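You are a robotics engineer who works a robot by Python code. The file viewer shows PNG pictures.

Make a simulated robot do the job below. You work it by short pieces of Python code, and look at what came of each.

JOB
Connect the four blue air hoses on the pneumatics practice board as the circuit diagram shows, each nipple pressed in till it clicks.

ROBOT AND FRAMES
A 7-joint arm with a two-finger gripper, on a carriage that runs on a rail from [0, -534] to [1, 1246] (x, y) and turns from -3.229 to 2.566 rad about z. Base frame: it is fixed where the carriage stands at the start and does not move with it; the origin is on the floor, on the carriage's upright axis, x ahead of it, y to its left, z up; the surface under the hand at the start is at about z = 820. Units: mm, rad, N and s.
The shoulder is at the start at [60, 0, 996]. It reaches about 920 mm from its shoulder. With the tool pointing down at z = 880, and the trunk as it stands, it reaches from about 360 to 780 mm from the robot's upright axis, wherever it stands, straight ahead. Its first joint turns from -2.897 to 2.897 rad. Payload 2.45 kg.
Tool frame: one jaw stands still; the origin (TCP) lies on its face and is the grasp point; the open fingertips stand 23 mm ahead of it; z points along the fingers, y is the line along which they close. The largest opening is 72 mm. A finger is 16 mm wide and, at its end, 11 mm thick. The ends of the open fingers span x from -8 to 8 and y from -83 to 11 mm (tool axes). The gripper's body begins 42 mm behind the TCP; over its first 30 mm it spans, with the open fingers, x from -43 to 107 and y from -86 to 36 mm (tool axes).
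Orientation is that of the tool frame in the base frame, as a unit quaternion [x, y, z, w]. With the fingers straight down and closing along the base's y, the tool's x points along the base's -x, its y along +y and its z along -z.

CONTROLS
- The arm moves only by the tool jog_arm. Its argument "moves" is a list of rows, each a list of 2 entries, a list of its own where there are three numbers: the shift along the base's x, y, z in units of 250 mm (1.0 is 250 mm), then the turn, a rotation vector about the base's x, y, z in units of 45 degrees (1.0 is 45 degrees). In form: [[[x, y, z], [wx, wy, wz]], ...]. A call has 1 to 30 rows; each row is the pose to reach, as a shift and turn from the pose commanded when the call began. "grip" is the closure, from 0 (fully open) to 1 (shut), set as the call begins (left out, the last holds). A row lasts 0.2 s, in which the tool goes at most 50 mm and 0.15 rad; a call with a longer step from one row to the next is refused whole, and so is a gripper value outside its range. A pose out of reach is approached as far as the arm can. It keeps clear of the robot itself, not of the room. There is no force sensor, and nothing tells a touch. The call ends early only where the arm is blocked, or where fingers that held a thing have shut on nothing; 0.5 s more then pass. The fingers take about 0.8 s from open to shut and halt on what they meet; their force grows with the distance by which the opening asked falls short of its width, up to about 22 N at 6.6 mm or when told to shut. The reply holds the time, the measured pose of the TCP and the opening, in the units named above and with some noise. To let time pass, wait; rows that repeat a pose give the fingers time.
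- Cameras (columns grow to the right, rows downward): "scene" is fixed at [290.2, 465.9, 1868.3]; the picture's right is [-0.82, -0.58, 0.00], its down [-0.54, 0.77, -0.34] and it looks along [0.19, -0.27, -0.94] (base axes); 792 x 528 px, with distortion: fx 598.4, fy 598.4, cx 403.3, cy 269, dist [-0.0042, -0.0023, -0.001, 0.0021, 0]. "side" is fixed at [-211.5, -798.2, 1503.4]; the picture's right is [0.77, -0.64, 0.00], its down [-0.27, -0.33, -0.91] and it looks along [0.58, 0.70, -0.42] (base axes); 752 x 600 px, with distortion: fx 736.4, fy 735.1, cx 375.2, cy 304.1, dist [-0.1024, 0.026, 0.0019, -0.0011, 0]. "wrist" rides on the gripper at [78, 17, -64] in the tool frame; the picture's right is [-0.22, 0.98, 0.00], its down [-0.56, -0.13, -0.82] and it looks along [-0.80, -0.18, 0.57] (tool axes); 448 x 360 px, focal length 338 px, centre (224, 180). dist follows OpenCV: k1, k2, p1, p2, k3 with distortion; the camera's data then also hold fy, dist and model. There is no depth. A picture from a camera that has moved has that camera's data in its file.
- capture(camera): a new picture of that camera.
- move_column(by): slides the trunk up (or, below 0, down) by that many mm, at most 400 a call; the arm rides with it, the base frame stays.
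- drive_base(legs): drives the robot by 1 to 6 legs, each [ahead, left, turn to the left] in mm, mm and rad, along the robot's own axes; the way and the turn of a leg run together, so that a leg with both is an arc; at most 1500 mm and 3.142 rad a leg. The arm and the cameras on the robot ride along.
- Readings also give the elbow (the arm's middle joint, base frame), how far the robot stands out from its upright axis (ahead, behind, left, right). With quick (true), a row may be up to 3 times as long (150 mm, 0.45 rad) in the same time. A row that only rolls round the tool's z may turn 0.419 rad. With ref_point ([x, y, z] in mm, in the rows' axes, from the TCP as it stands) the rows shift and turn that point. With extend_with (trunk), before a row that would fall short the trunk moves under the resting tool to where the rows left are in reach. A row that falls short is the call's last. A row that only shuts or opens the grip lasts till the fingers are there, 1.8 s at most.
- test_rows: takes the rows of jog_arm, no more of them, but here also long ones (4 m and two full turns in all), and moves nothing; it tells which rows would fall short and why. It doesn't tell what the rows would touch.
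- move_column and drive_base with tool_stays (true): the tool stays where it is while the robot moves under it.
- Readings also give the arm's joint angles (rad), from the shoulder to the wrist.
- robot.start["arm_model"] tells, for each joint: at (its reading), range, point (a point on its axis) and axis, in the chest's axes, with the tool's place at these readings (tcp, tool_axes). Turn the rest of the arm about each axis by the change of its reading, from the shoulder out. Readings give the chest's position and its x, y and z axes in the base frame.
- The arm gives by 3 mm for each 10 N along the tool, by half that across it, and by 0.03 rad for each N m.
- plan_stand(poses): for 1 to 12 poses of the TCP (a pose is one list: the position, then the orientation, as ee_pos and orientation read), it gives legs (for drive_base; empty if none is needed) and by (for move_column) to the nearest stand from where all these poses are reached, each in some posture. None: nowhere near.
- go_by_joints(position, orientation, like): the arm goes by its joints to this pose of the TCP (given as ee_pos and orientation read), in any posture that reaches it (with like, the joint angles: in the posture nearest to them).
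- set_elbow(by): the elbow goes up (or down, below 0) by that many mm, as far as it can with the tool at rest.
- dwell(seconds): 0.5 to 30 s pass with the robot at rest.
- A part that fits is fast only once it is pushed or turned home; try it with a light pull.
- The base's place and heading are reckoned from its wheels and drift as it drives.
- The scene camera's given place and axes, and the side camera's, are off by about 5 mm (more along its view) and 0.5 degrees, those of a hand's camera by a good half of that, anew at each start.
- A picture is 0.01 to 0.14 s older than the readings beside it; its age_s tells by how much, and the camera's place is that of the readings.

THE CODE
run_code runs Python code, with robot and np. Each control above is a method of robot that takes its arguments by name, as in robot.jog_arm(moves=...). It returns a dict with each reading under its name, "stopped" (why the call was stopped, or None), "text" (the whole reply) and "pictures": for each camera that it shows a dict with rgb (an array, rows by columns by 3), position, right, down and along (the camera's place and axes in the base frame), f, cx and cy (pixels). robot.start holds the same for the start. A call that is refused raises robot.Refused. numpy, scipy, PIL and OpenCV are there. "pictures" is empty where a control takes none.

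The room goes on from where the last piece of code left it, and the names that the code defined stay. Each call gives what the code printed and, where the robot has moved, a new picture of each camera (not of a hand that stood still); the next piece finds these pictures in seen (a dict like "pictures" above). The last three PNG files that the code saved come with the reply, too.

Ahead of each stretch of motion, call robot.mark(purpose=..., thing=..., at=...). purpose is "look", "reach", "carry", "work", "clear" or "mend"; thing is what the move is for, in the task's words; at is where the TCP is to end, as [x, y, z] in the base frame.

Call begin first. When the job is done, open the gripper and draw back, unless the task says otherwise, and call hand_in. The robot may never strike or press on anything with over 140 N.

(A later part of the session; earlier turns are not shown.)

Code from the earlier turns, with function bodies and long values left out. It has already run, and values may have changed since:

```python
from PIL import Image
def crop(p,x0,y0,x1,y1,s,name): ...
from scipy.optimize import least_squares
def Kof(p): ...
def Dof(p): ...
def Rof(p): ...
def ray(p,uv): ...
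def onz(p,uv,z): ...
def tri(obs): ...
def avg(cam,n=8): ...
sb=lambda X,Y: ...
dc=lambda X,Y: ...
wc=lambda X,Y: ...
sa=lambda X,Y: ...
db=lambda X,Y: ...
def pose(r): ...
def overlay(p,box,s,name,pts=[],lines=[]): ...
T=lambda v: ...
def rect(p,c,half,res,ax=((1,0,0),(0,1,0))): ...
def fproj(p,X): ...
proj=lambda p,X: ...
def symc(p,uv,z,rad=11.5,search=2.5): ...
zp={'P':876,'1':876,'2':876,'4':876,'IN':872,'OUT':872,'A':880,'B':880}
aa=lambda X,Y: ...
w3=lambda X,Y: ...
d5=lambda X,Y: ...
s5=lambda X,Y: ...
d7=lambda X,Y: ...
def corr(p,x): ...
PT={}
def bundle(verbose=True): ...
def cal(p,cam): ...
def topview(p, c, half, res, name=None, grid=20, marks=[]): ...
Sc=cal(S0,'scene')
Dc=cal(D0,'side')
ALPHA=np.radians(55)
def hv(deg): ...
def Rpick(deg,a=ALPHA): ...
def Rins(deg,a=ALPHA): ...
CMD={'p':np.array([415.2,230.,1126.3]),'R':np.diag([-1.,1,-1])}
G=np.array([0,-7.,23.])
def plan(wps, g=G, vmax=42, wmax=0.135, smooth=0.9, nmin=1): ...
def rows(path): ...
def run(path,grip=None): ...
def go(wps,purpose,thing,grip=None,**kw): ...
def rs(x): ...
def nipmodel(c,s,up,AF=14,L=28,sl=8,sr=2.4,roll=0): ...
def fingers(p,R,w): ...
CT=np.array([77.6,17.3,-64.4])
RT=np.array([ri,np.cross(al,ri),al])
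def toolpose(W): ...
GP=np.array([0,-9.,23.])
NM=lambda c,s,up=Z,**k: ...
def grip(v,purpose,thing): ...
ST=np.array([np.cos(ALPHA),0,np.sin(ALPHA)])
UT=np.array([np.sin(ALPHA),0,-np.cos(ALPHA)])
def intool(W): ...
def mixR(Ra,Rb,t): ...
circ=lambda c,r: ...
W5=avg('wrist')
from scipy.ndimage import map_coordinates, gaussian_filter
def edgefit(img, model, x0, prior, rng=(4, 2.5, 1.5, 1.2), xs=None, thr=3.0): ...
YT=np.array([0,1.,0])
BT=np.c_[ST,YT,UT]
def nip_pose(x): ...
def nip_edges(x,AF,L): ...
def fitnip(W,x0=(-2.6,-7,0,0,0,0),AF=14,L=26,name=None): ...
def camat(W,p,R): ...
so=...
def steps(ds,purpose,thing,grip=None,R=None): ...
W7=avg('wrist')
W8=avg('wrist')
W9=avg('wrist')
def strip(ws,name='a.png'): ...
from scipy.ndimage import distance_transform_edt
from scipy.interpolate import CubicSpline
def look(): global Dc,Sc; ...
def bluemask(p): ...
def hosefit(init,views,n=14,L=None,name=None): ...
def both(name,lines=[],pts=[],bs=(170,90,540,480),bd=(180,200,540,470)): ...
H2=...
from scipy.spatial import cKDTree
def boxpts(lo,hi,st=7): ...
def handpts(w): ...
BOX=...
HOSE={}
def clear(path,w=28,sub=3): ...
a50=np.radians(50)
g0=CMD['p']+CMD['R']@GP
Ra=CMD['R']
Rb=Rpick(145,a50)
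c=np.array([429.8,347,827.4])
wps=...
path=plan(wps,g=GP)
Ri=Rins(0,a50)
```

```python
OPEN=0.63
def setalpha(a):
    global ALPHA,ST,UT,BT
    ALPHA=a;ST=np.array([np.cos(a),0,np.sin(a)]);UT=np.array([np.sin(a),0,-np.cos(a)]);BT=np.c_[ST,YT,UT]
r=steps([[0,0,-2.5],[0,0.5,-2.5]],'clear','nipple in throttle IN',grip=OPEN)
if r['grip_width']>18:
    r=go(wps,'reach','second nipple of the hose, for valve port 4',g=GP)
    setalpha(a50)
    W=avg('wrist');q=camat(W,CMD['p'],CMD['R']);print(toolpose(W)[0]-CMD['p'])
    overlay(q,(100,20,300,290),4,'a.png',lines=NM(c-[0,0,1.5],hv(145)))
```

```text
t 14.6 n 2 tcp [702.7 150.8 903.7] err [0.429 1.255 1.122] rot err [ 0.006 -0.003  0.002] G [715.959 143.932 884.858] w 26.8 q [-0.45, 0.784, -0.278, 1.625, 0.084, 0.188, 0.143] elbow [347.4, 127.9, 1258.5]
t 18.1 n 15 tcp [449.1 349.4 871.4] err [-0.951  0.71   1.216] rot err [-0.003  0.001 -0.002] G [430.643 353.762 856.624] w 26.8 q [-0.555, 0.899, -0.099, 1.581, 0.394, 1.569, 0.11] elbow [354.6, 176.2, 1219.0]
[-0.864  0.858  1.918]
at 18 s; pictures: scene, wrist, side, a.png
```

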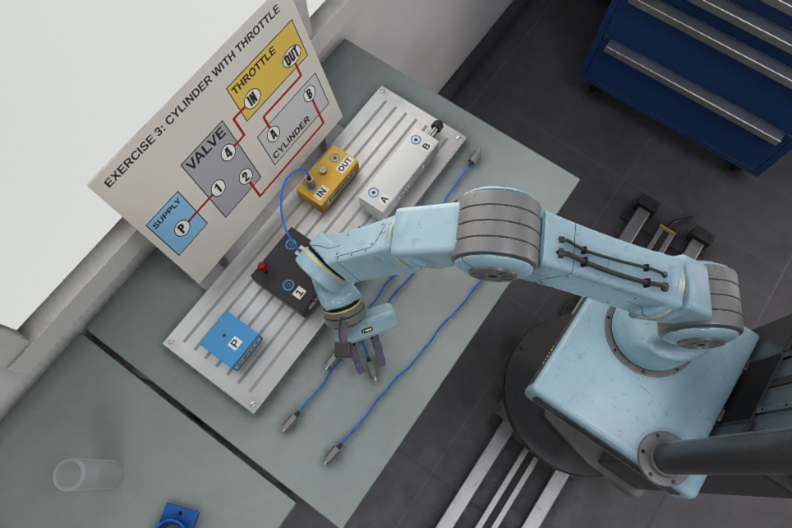

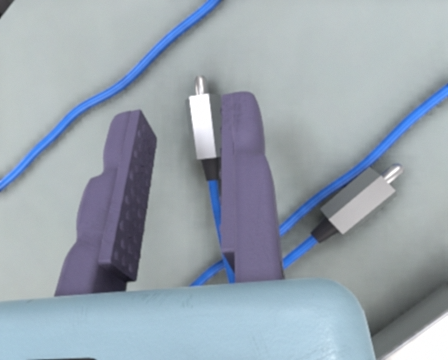

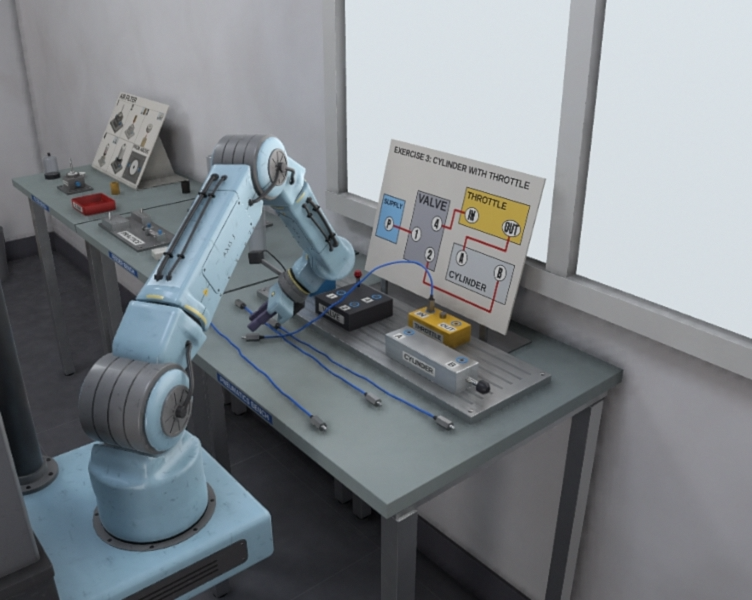

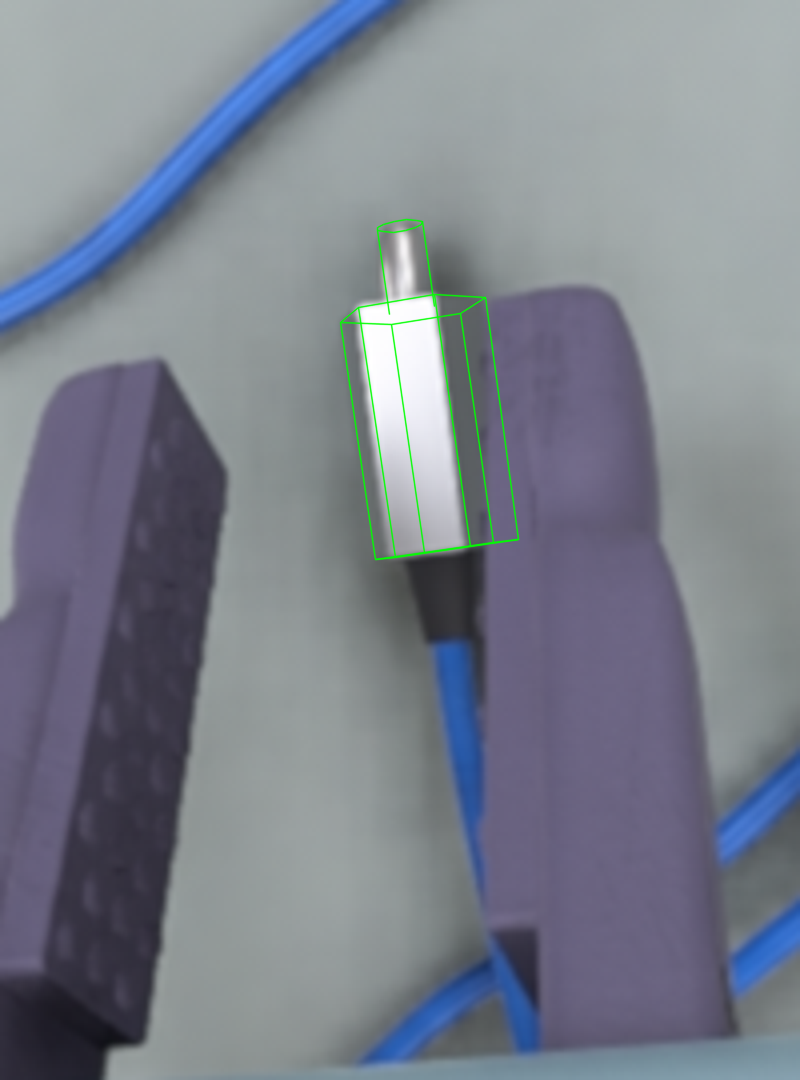

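```python
def pick(c,hd,a,thing,z=827.0,fw=2.3):
    Rb=Rpick(hd,a);setalpha(a)
    r=go([(np.array([c[0],c[1],z])+fw*hv(hd),Rb)],'reach',thing,g=GP,vmax=20)
    if r is None or r['stopped']: return
    r=grip(1,'reach',thing)
    W=avg('wrist');t,ax,x=fitnip(W,(-fw,-7.2,-1,0,0,0),name='a.png');return W,t,ax
WA,t,ax=pick(c,144.5,a50,'second nipple of the hose, for valve port 4')
```

```text
t 18.9 n 2 tcp [445.9 345.9 841.8] err [-1.598  0.469  0.016] rot err [-0.004 -0.     0.001] G [427.493 350.359 826.991] w 26.8 q [-0.55, 0.944, -0.096, 1.597, 0.433, 1.515, 0.086] elbow [362.4, 180.9, 1204.8]
t 19.4 n 1 tcp [445.9 345.8 841.7] err [-1.598  0.369 -0.084] rot err [-0.002  0.002 -0.   ] G [427.469 350.317 826.938] w 15.0 q [-0.548, 0.944, -0.096, 1.597, 0.433, 1.515, 0.086] elbow [362.4, 180.9, 1204.8]
nipple [-2.269 -7.094  1.601 -0.001  0.048  0.01 ] sd [0.132 0.117 0.427 0.009 0.017 0.006] rms 0.35 74
at 19 s; pictures: scene, wrist, side, a.png
```

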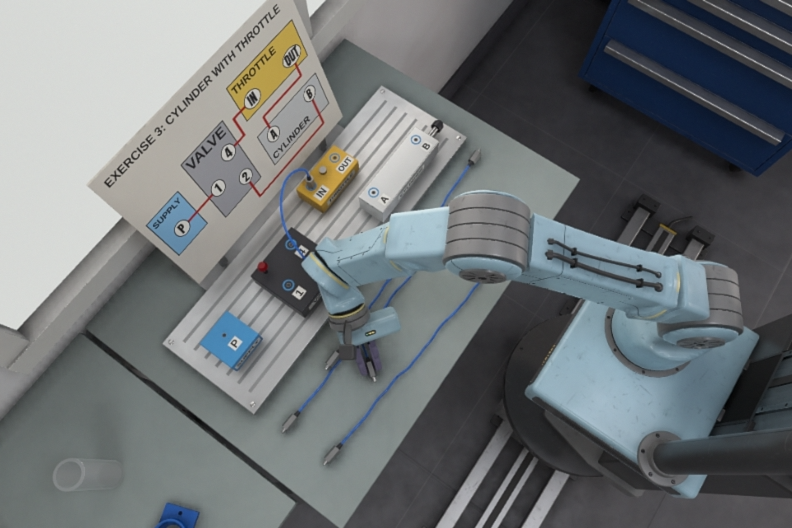

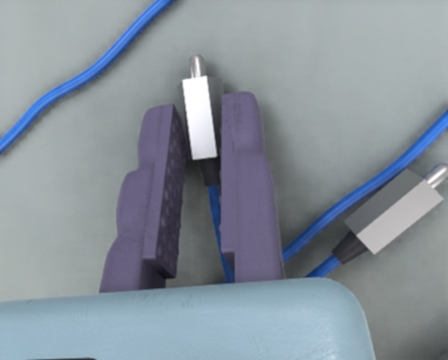

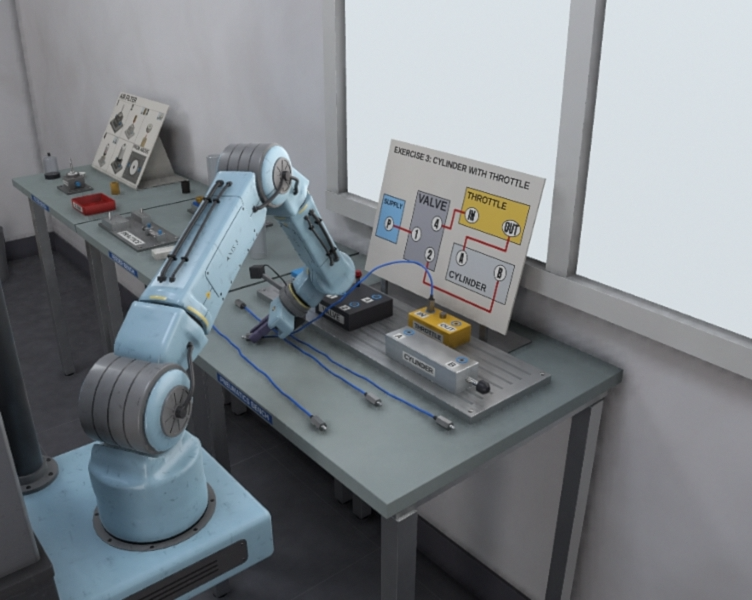

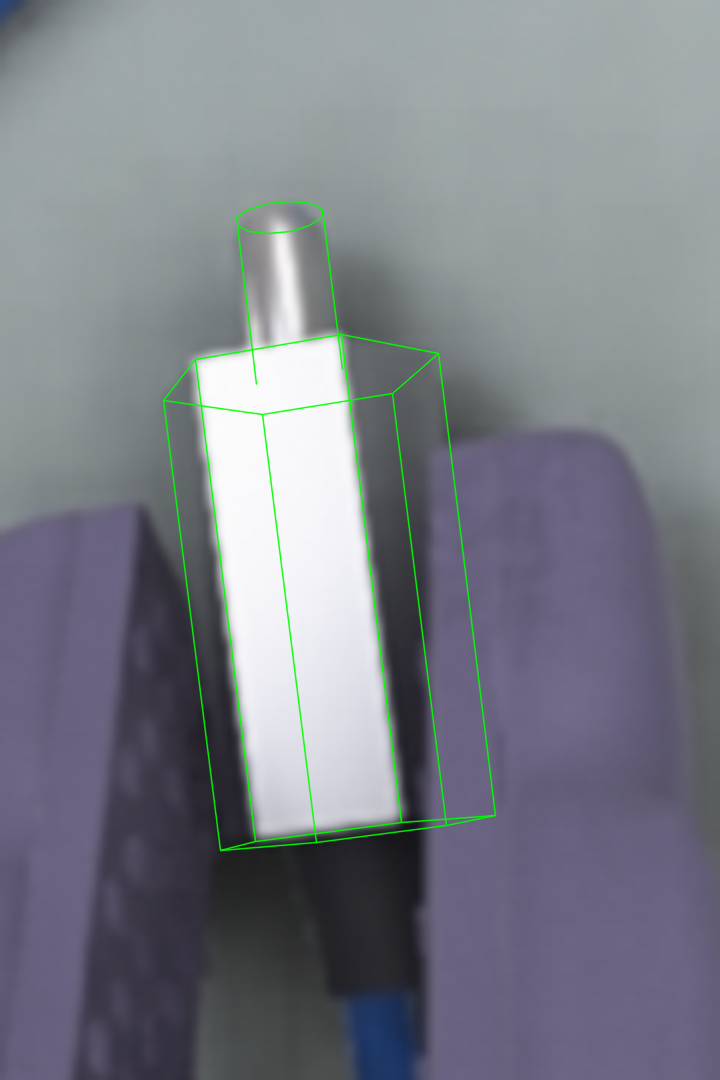

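```python
PORT={k:PT[k]+[-0.1,-0.3,0.55] for k in zp}
TIP=np.array([0,-7.2,23])+19.7*ST+0.0*UT
Ra=CMD['R'];Rb=Rins(0,a50);st=CMD['p']+Ra@TIP
HOSE.clear()
wps=[(st+[8,-5,55],Ra),([520,315,950],mixR(Ra,Rb,.7)),(PORT['4']+[-5,0,50],Rb),(PORT['4']+[0,0,6],Rb)]
clear(plan(wps,g=TIP),15)
r=go(wps,'carry','hose nipple to valve port 4',g=TIP)
W=avg('wrist');print(toolpose(W)[0]-CMD['p']);t,ax,x=fitnip(W,(-2.3,-7.2,0,0,0,0),name='b.png')
q=camat(W,CMD['p'],CMD['R'])
overlay(q,(100,0,448,200),4,'a.png',lines=[circ(PORT[k],10) for k in('4','1')])
look();overlay(Dc,(340,250,420,320),14,'c.png',pts=[CMD['p']+CMD['R']@t,PT['4']])
```

```text
15 rows; {'table/f': (8.1, 'fing', 0), 'valve/f': (20.6, 'fing', 14)}
t 23.0 n 15 tcp [657.7 263.2 922.2] err [-0.608  0.348  1.844] rot err [-0.001  0.002  0.002] G [672.46  256.216 904.554] w 15.0 q [-0.838, 0.798, -0.522, 1.658, 0.035, 0.164, 0.456] elbow [284.8, 220.1, 1255.3]
[0.282 0.829 0.427]
nipple [-1.96  -7.401 -0.267  0.004  0.018  0.002] sd [0.123 0.111 0.412 0.008 0.016 0.006] rms 0.37 77
at 23 s; pictures: scene, wrist, side, b.png, a.png, c.png
```

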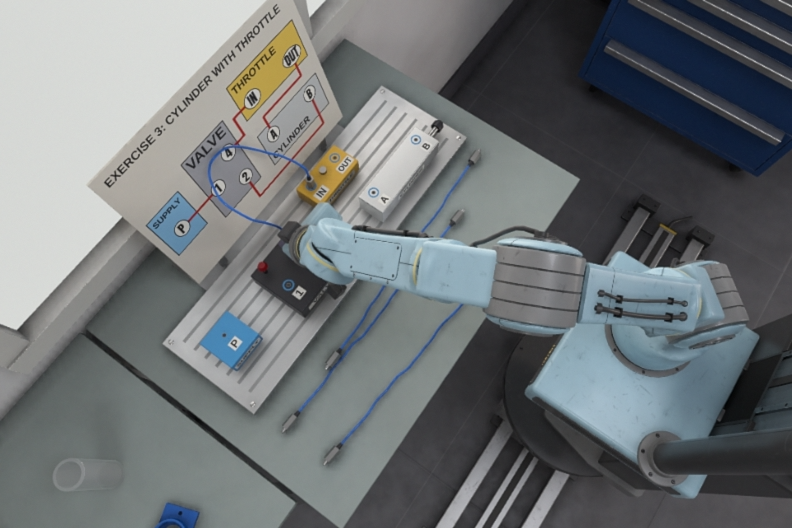

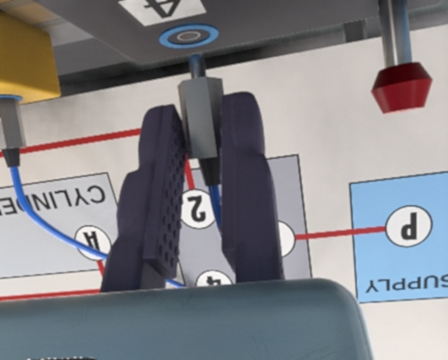

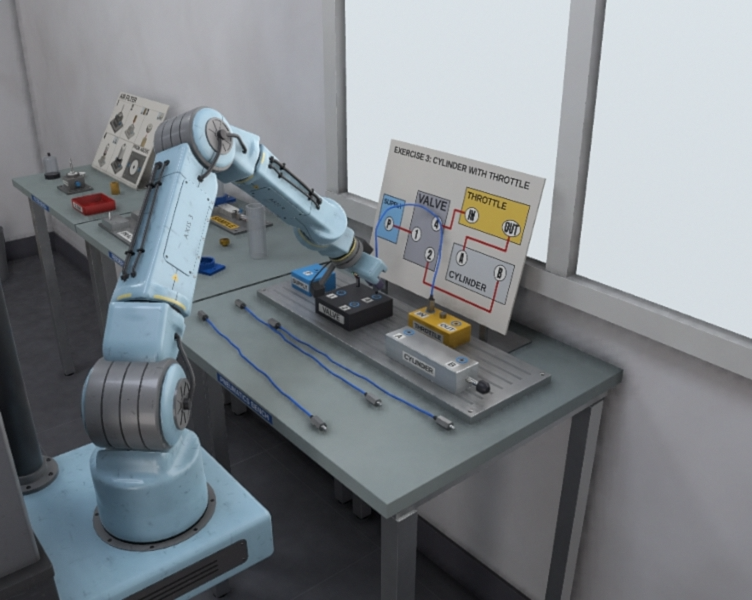

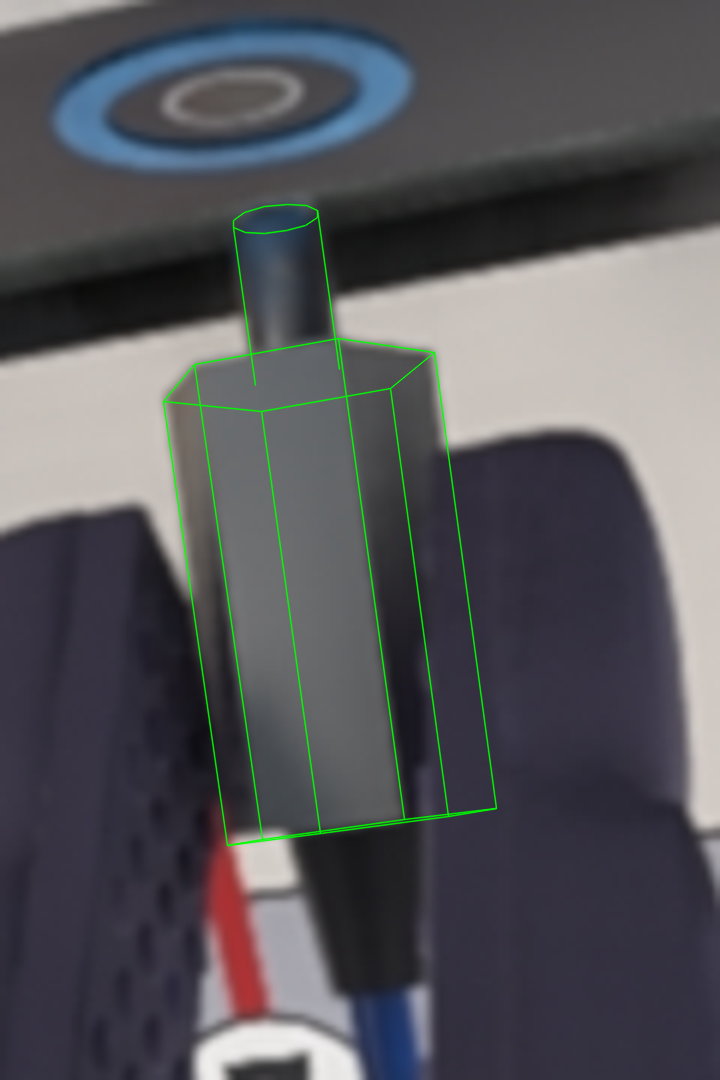

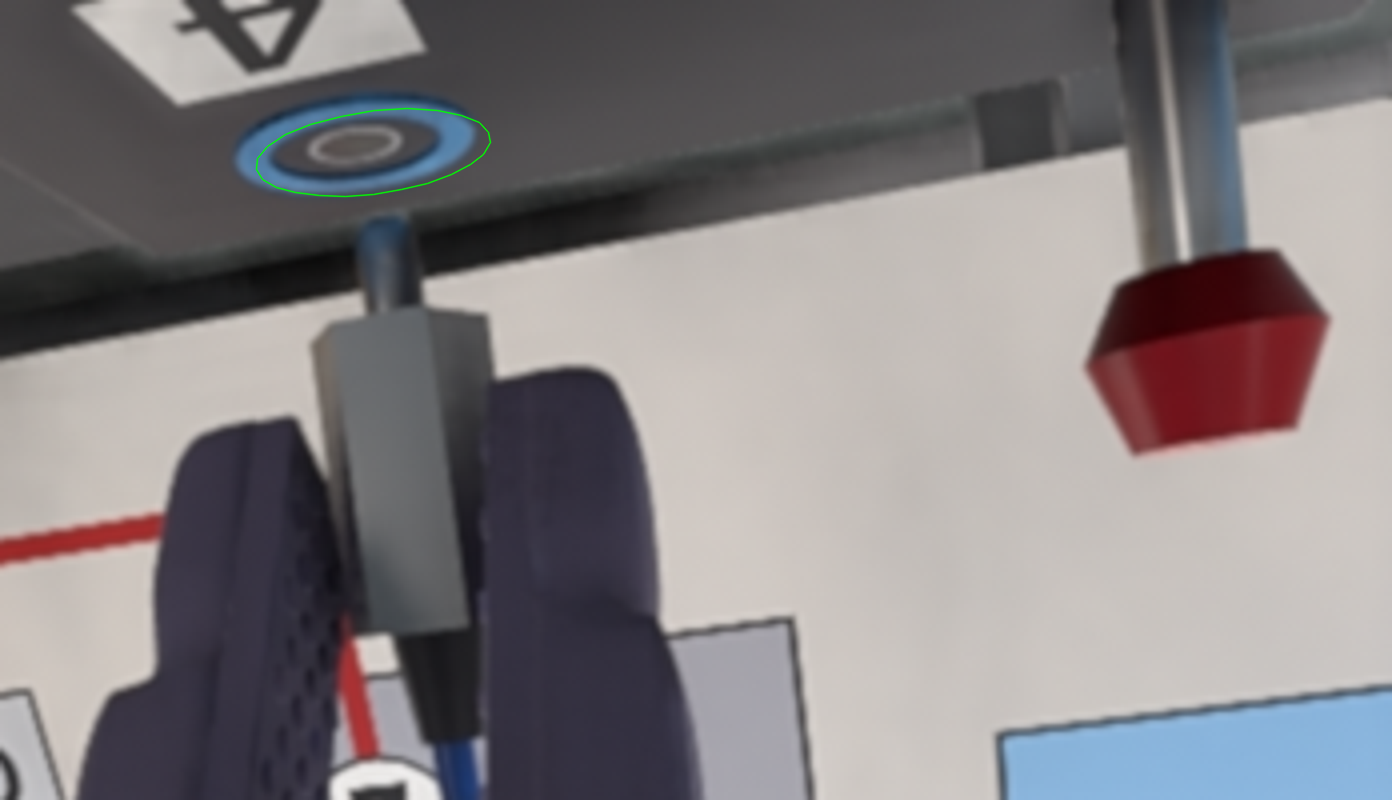

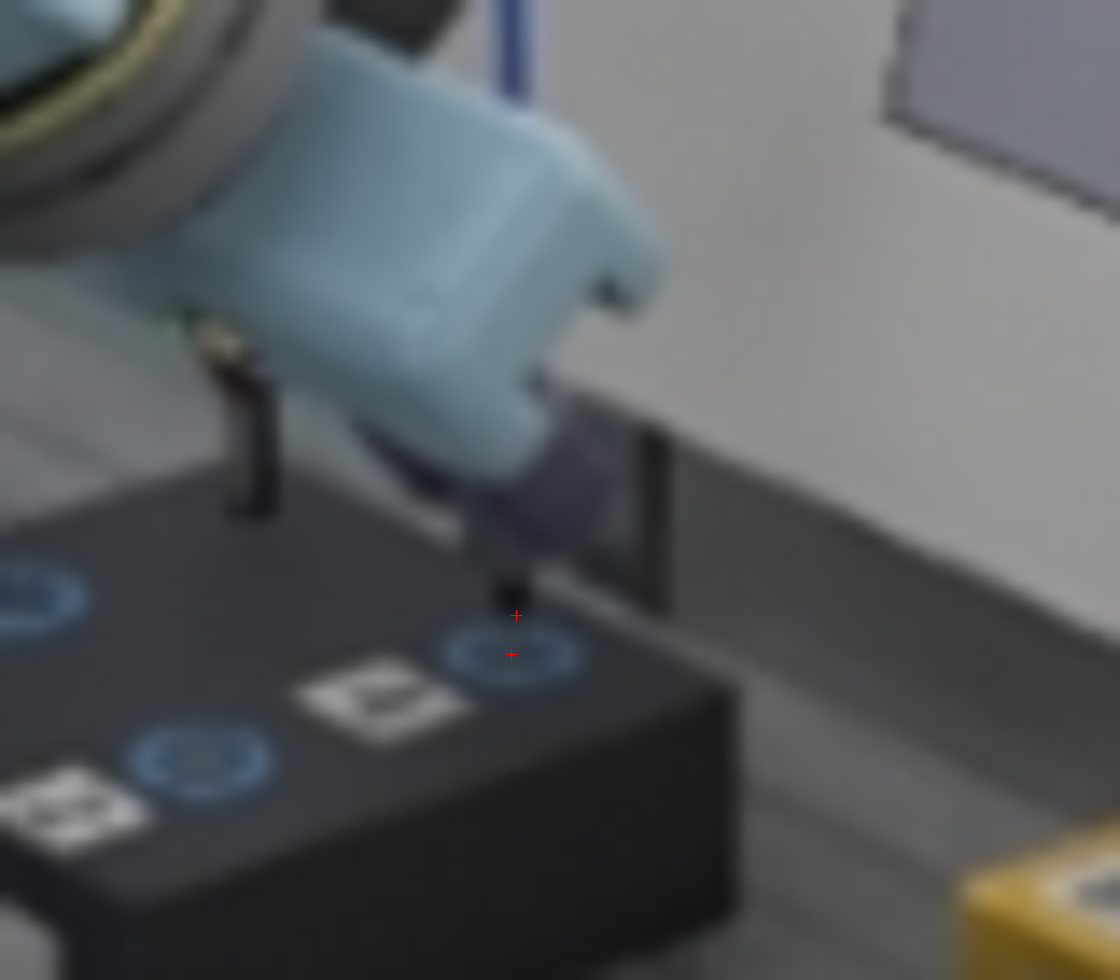

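```python
RM=8.75
def fitring(q,c0,RM_=None):
    rm=RM if RM_ is None else RM_
    v=np.array(c0)-q['position'];az=np.degrees(np.arctan2(v[1],v[0]))
    ao=np.r_[np.arange(-95,-59,5),np.arange(-50,51,10),np.arange(60,96,5)]+az; ai=ao+180
    def m(x):
        o=[]
        for da in(0,.5):
            o.append(proj(q,np.r_[[x[:3]+[0,0,.55]+(rm+x[3])*hv(a+da) for a in ao],[x[:3]+[0,0,.55]+(rm-x[3])*hv(a+da) for a in ai]]))
        return o
    a=(q['rgbf']/255)**2.2*255; b=(a[...,2]-a[...,0])*1.5; img=np.stack([b,b*0,b*0],-1)
    x,sd,e,tg=edgefit(img,m,np.r_[c0,1.3],lambda x:np.r_[(x[:3]-c0)/5,(x[3]-1.3)/.3],rng=(2,1.5,1.5,1.2))
    print('ring',x,'sd',sd,'rms',round(e,2),len(tg)); return x[:3]
def onx(q,uv,c):
    o,d=ray(q,uv); return o+d*((np.array(c)-o)@d)
q5=camat(W5,np.array([704.071,148.745,916.578]),Rins(0,np.radians(55)))
print('IN should be',PT['IN']+so.x);fitring(q5,PT['IN']+so.x)
c4=onx(q,(150+232/6,20+98/6),PORT['4']);print('from hole centre',c4);c4r=fitring(q,c4)
print('tip',CMD['p']+CMD['R']@t,'axis',CMD['R']@ax)
```

```text
IN should be [717.076 141.504 872.926]
ring [718.44  141.279 872.159   1.413] sd [0.37  0.086 0.162 0.041] rms 0.18 54
from hole centre [672.461 254.306 876.112]
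ring [673.481 254.121 875.656   1.289] sd [0.376 0.09  0.133 0.037] rms 0.12 54
tip [673.749 255.495 882.701] axis [ 0.018  0.002 -1.   ]
at 23 s; pictures: none, as the robot has not moved
```

```python
RM=8.65
def insert(dx,dy,h,port,over=7.8,R=None):
    z0=CMD['p'][2];seat=z0-h-9
    zs=[-(h-1.5)/2,-(h-1.5),-h-2,-h-6,-h-10,-h-13.5,-h-9-over]
    r=steps([[dx,dy,z] for z in zs],'work','press the nipple into '+port,R=R)
    if r['stopped']: return
    Wa=avg('wrist',4);za=(r['ee_pos'][2]+toolpose(Wa)[0][2])/2
    print('expected seat',seat,'pressed',za)
    if za>seat+2.6: strip((Wa,));print('NOT HOME?');return
    r=steps([[0,0,(over+3)/2],[0,0,over+3]],'work','light pull on the nipple in '+port)
    Wb=avg('wrist',4);print('pulled',(r['ee_pos'][2]+toolpose(Wb)[0][2])/2,'cmd',CMD['p'][2]);strip((Wa,Wb))
insert(-1.3,-1.1,6.5,'valve port 4')
```

```text
t 24.7 n 7 tcp [657.3 264.2 906.4] err [0.292 2.448 9.344] rot err [ 0.002 -0.012  0.005] G [672.337 257.318 888.949] w 15.0 q [-0.838, 0.824, -0.52, 1.677, 0.058, 0.103, 0.478] elbow [285.7, 226.7, 1248.0]
expected seat 904.8558044176964 pressed 905.0326320639499
t 25.4 n 2 tcp [657.8 264.2 906.6] err [ 0.792  2.448 -1.256] rot err [0.002 0.    0.005] G [672.615 257.318 888.961] w 15.0 q [-0.831, 0.817, -0.51, 1.672, 0.051, 0.124, 0.468] elbow [291.1, 221.5, 1247.3]
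pulled 905.5075950777555 cmd 907.8558044176964
at 25 s; pictures: scene, wrist, side, a.png
```

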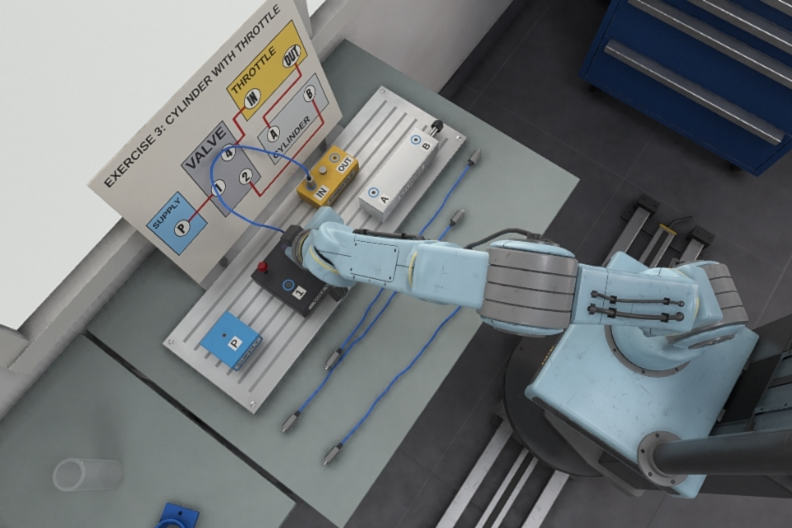

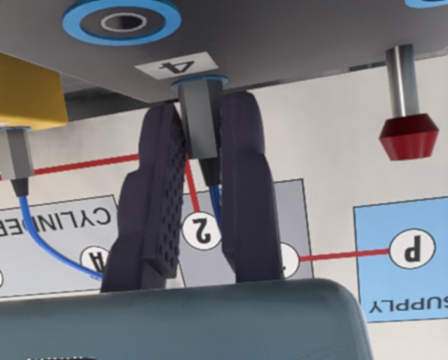

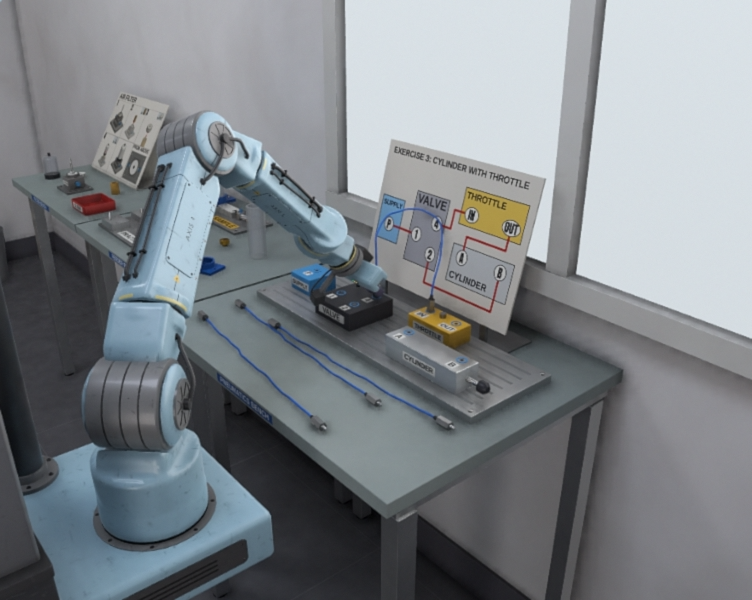

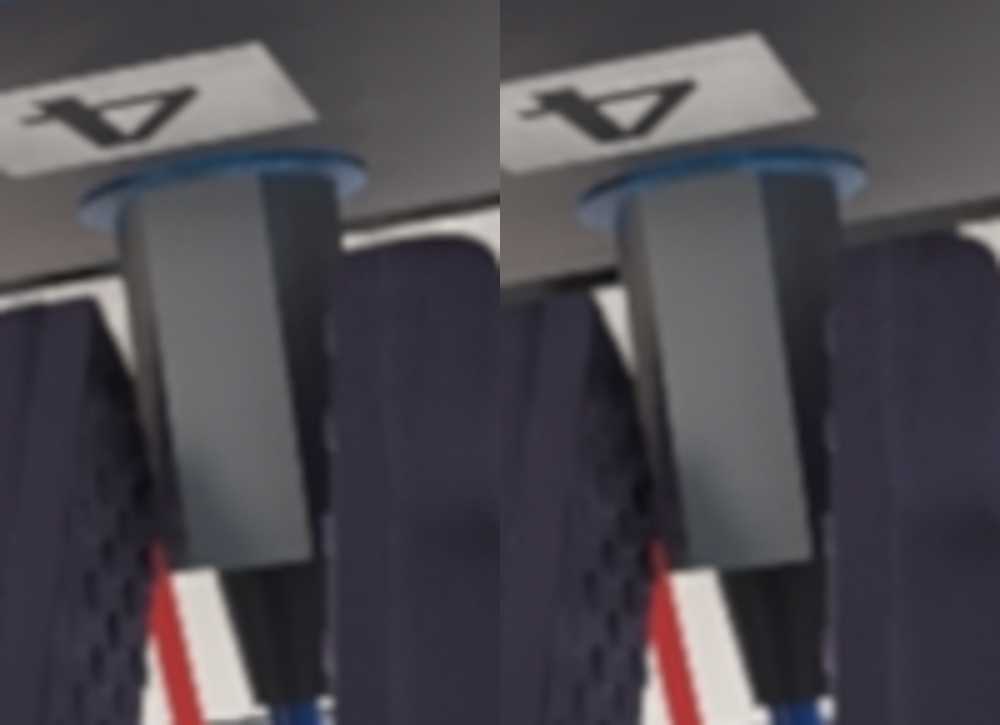

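```python
look()
HOSE['h2']=hosefit([PT['IN']+[0,0,35],tri([(Sc,(276,156)),(Dc,(442,230))])[0],tri([(Sc,(222,150)),(Dc,(411,209))])[0],tri([(Sc,(218,200)),(Dc,(378,228))])[0],PT['4']+[0,0,35]],[Sc,Dc])
both('a.png',[HOSE['h2']])
topview(Sc,[470,20,827.5],(50,50),0.125,'b.png',grid=10)
topview(Sc,[470,520,822],(220,220),0.5,'c.png',grid=40)
```

```text
length 435.0
[[717.0, 142.0, 907.0], [726.0, 143.0, 934.0], [741.0, 150.0, 957.0], [758.0, 162.0, 976.0], [774.0, 176.0, 993.0], [789.0, 192.0, 1009.0], [799.0, 211.0, 1025.0], [800.0, 235.0, 1035.0], [791.0, 259.0, 1040.0], [774.0, 279.0, 1039.0], [751.0, 292.0, 1034.0], [725.0, 296.0, 1023.0], [703.0, 290.0, 1003.0], [690.0, 278.0, 976.0], [682.0, 264.0, 944.0]]
at 25 s; pictures: a.png, b.png, c.png
```

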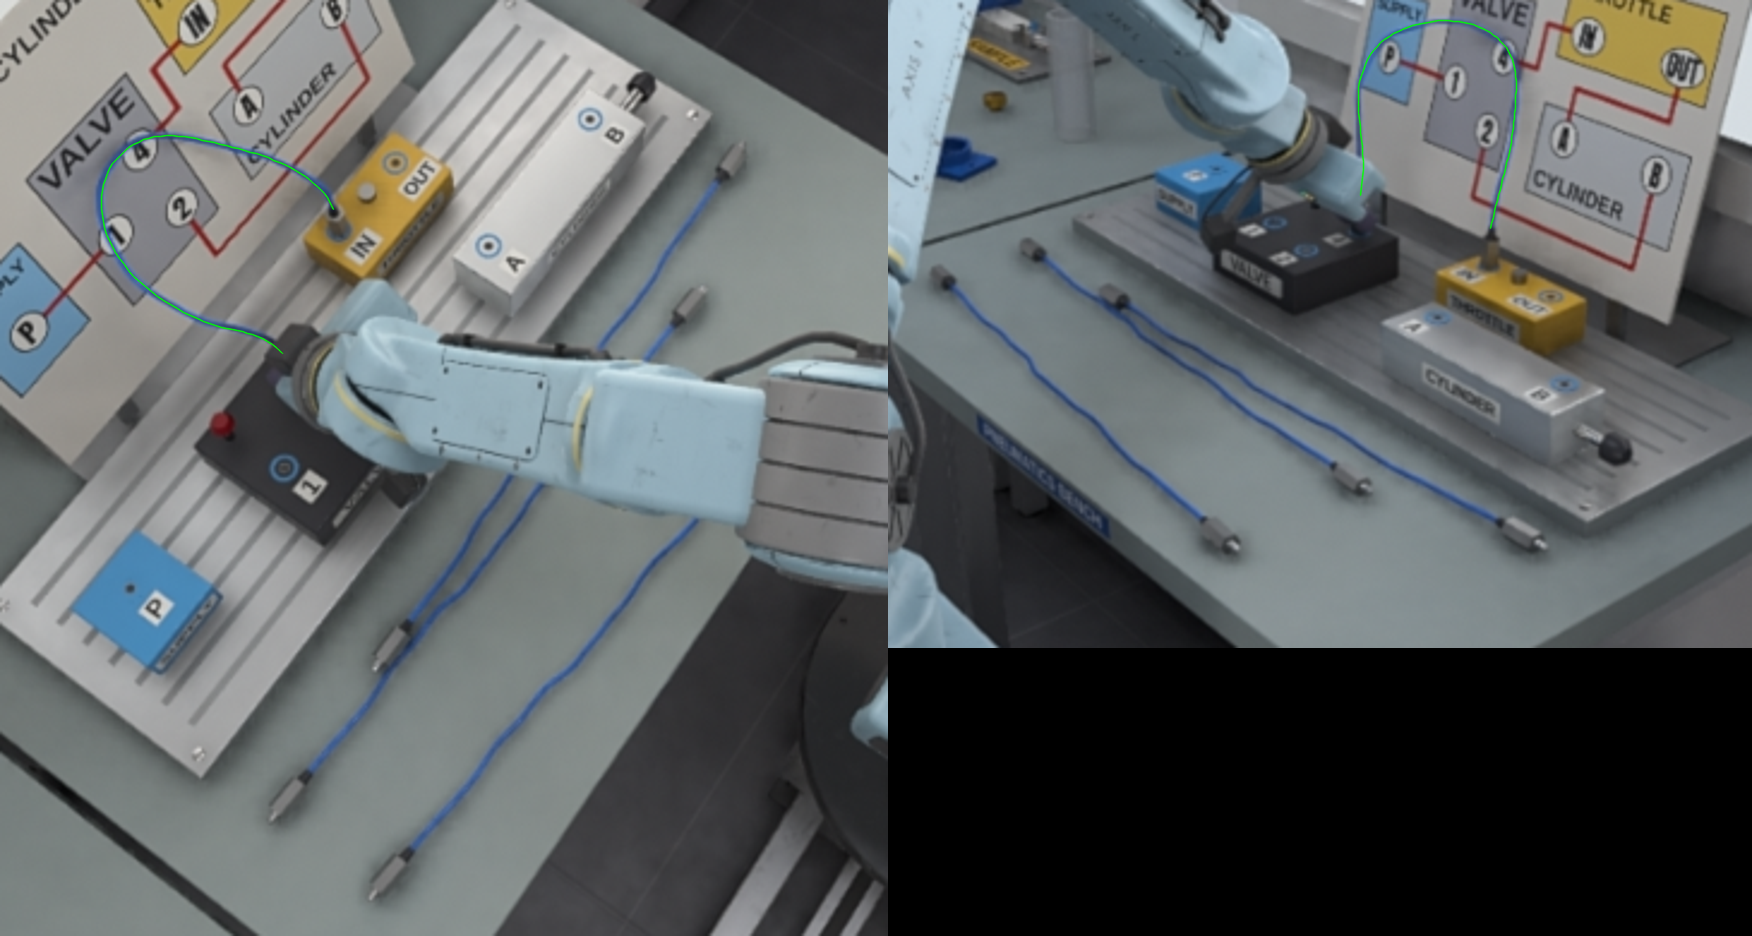

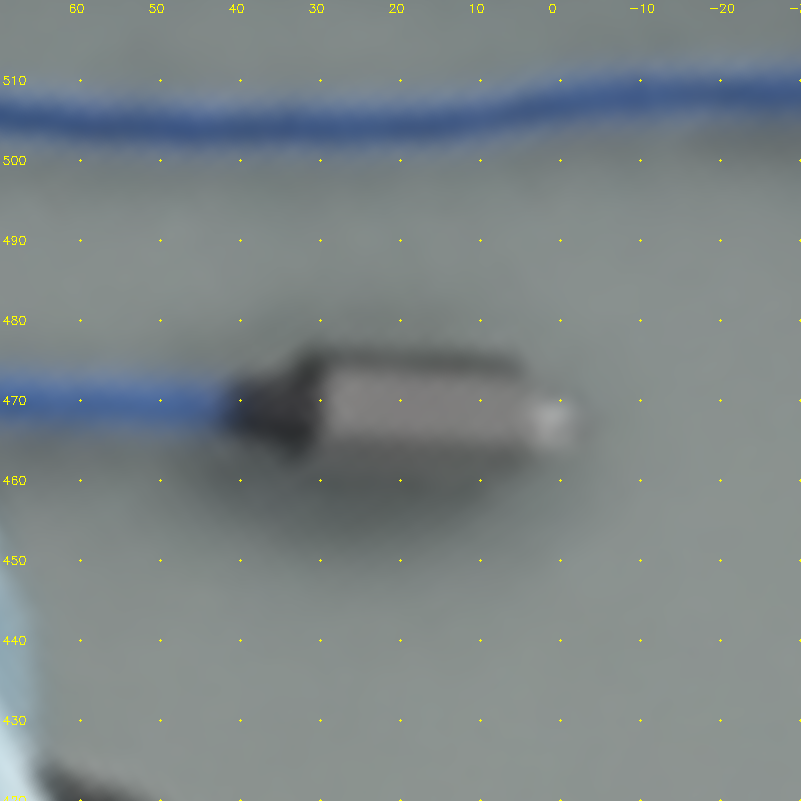

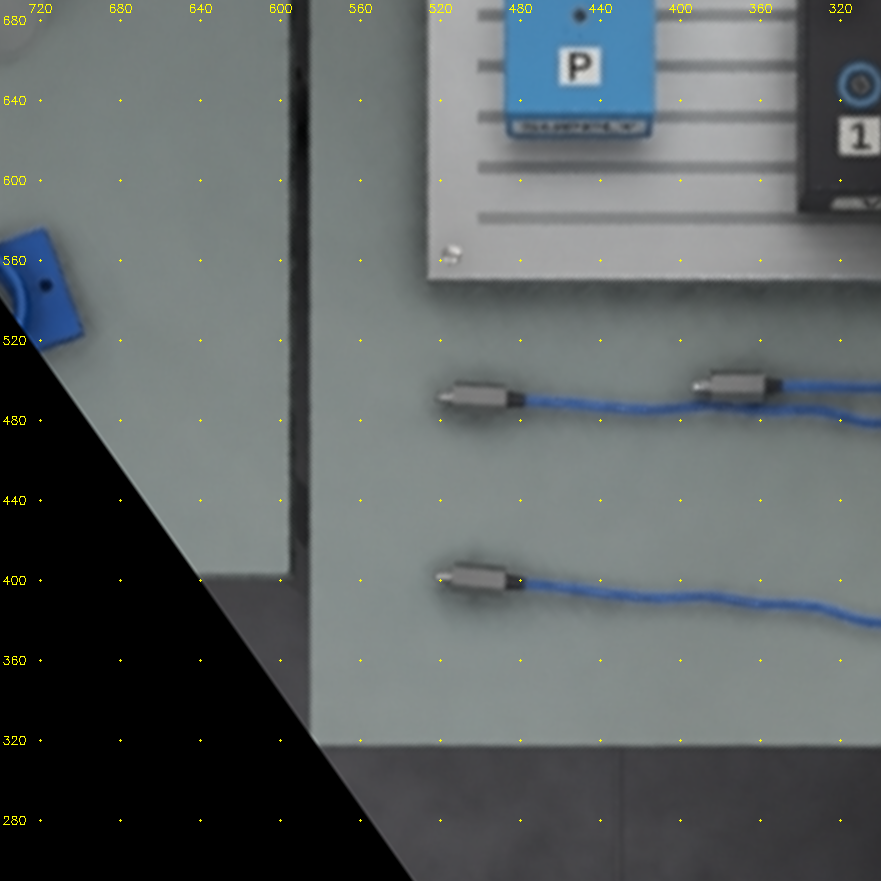

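```python
a55=np.radians(55)
def release(port):
    r=steps([[0,0,-2.5],np.array([0,0,-2.5])+0.7*CMD['R'][:,1]],'clear','nipple in '+port,grip=OPEN); return r['grip_width']>18
def hover(c,hd,a): R=Rpick(hd,a); return (np.array([c[0],c[1],855.4])+2.3*hv(hd)+4*R[:,1],R)
def hoverlook(c,hd):
    global W,q
    W=avg('wrist');q=camat(W,CMD['p'],CMD['R']);print(toolpose(W)[0]-CMD['p'])
    overlay(q,(60,20,300,290),4,'a.png',lines=NM([c[0],c[1],826],hv(hd)))
c=np.array([468.3,19.5]);hd=-91.5
g0=CMD['p']+CMD['R']@GP;Ra=CMD['R'];Rb=Rpick(hd,a55)
wps=[(g0-Ra[:,2]*55+[0,4,0],Ra),([560,190,960],mixR(Ra,Rb,.35)),([468,30,910],mixR(Ra,Rb,.97)),hover(c,hd,a55)]
clear(plan(wps,g=GP));clear([(np.r_[c,827]+2.3*hv(hd)-Rb@GP,Rb)])
```

```text
18 rows; {'valve/f': (13.7, 'fing', 0), 'h2/f': (6.9, 'fing', 0), 'table/f': (28.8, 'fing', 17)}
1 rows; {'table': (18.2, 'conn', 0), 'board': (11.9, 'body', 0), 'cyl': (26.4, 'body', 0), 'table/f': (0.4, 'fing', 0)}
at 25 s; pictures: none, as the robot has not moved
```

```python
if release('valve port 4'):
    r=go(wps,'reach','nipple of the hose for valve port 1',g=GP);hoverlook(c,hd)
```

```text
t 26.4 n 2 tcp [655.4 263.3 906. ] err [-1.608  0.848  0.644] rot err [ 0.001 -0.002  0.003] G [670.243 256.359 888.407] w 26.8 q [-0.836, 0.819, -0.515, 1.672, 0.052, 0.124, 0.469] elbow [288.3, 223.2, 1246.6]
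t 30.5 n 18 tcp [455.9  36.1 869.6] err [ 0.163 -0.275  1.008] rot err [-0.     0.005  0.001] G [462.37   17.089 856.381] w 26.8 q [-0.798, 0.81, -0.48, 2.08, -0.969, 1.044, -0.853] elbow [294.4, 213.3, 1252.3]
[ 0.163 -1.588  1.151]
at 30 s; pictures: scene, wrist, side, a.png
```

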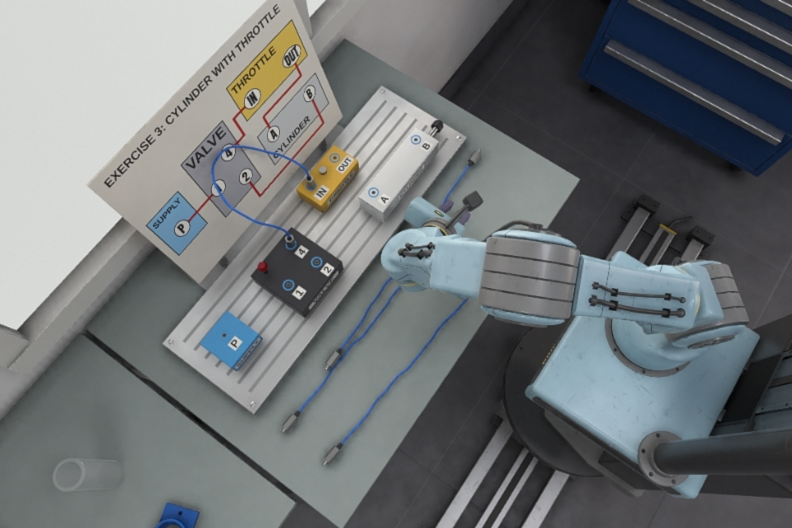

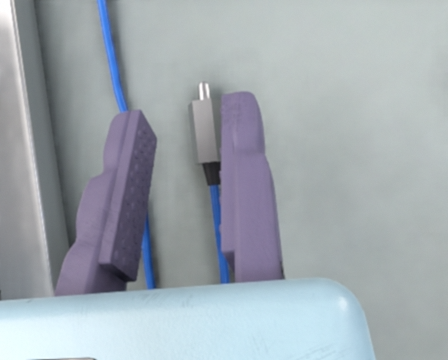

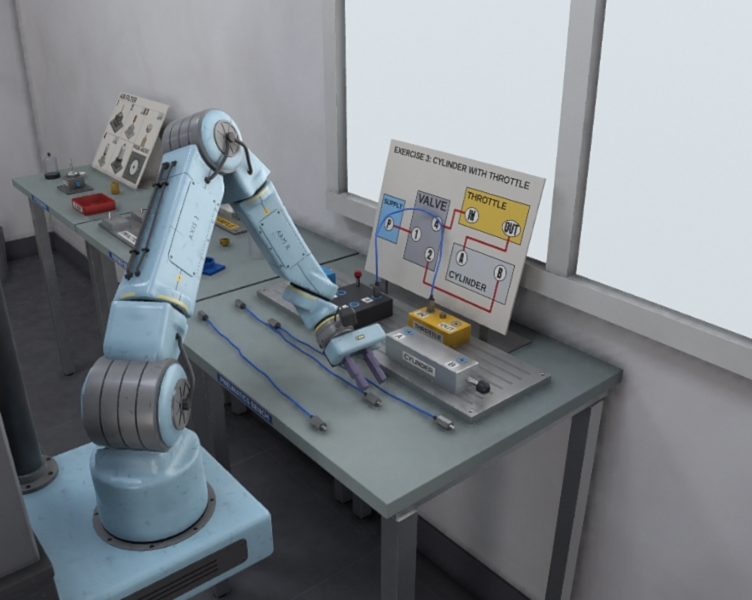

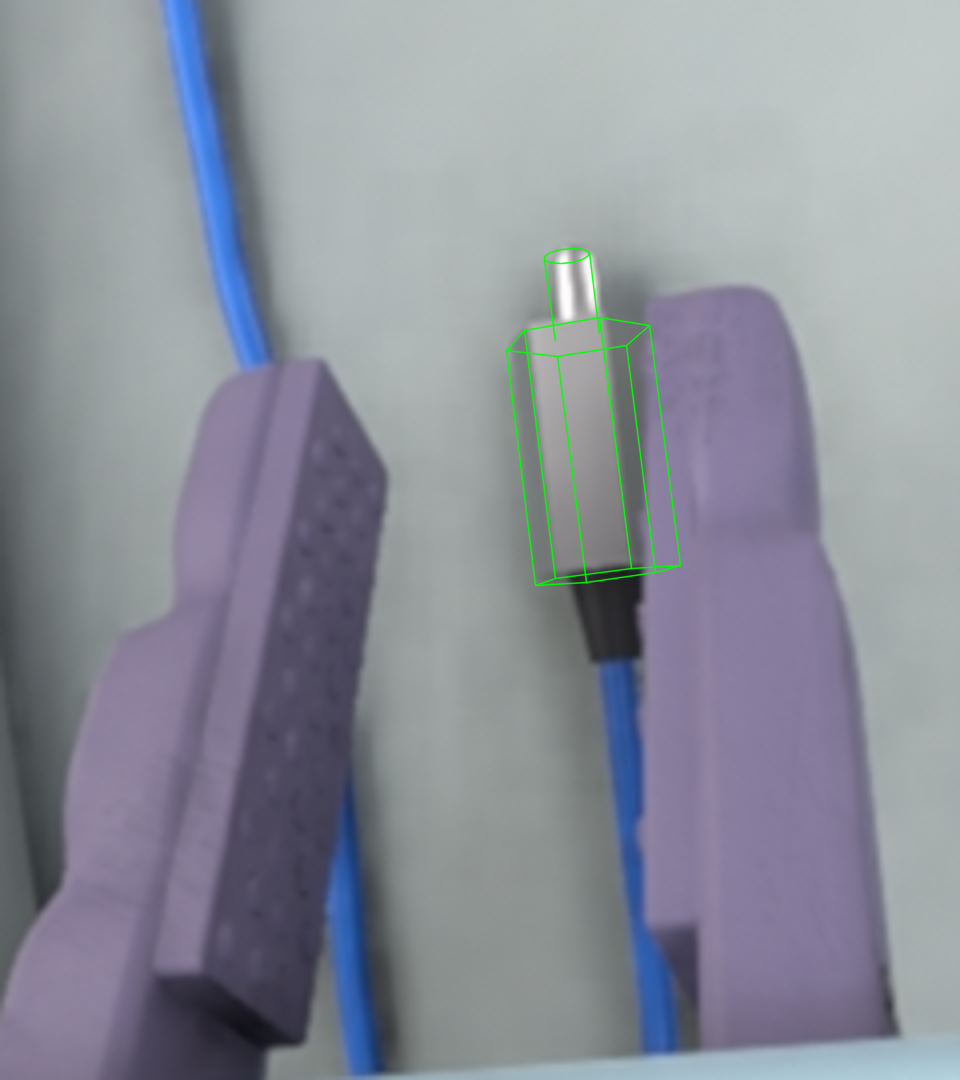

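```python
WA,t,ax=pick(c+[-0.4,-0.5],-92,a55,'nipple of the hose for valve port 1',z=827.3)
TIP=np.array([0,-7.2,23])+19.7*ST-0.8*UT
def carrywps(port,u,a,mid,lift=55):
    Ra=CMD['R'];Rb=Rins(u,a);st=CMD['p']+Ra@TIP
    return [(st+[0,0,lift]-10*(Ra@ST),Ra)]+[(m,mixR(Ra,Rb,f)) for m,f in mid]+[(PORT[port]+[0,0,50]-5*hv(u),Rb),(PORT[port]+[0,0,6],Rb)]
for k in('1','2','P'): PORT[k]=PT[k]+[-0.6,-1.0,0.1]
wps=carrywps('1',0,a55,[([520,180,985],.7),([590,300,975],.97)])
clear(plan(wps,g=TIP),15)
```

```text
t 31.2 n 2 tcp [459.3  35.8 840.5] err [-0.183 -0.045  0.008] rot err [-0.003  0.004 -0.002] G [465.532  16.676 827.331] w 26.8 q [-0.777, 0.878, -0.459, 2.058, -0.951, 1.004, -0.806] elbow [308.5, 220.1, 1231.7]
t 31.7 n 1 tcp [459.3  35.8 840.6] err [-0.183 -0.045  0.108] rot err [-0.003  0.003  0.   ] G [465.605  16.683 827.455] w 14.7 q [-0.777, 0.878, -0.459, 2.058, -0.953, 1.004, -0.806] elbow [308.5, 220.1, 1231.7]
nipple [-2.721 -7.239 -0.336 -0.006  0.031 -0.008] sd [0.184 0.136 0.51  0.009 0.017 0.006] rms 0.29 64
19 rows; {'board': (20.0, 'body', 0), 'cyl': (24.4, 'body', 1), 'table': (26.1, 'conn', 0), 'table/f': (8.1, 'fing', 0), 'valve/f': (20.7, 'fing', 18)}
at 32 s; pictures: scene, wrist, side, a.png
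```

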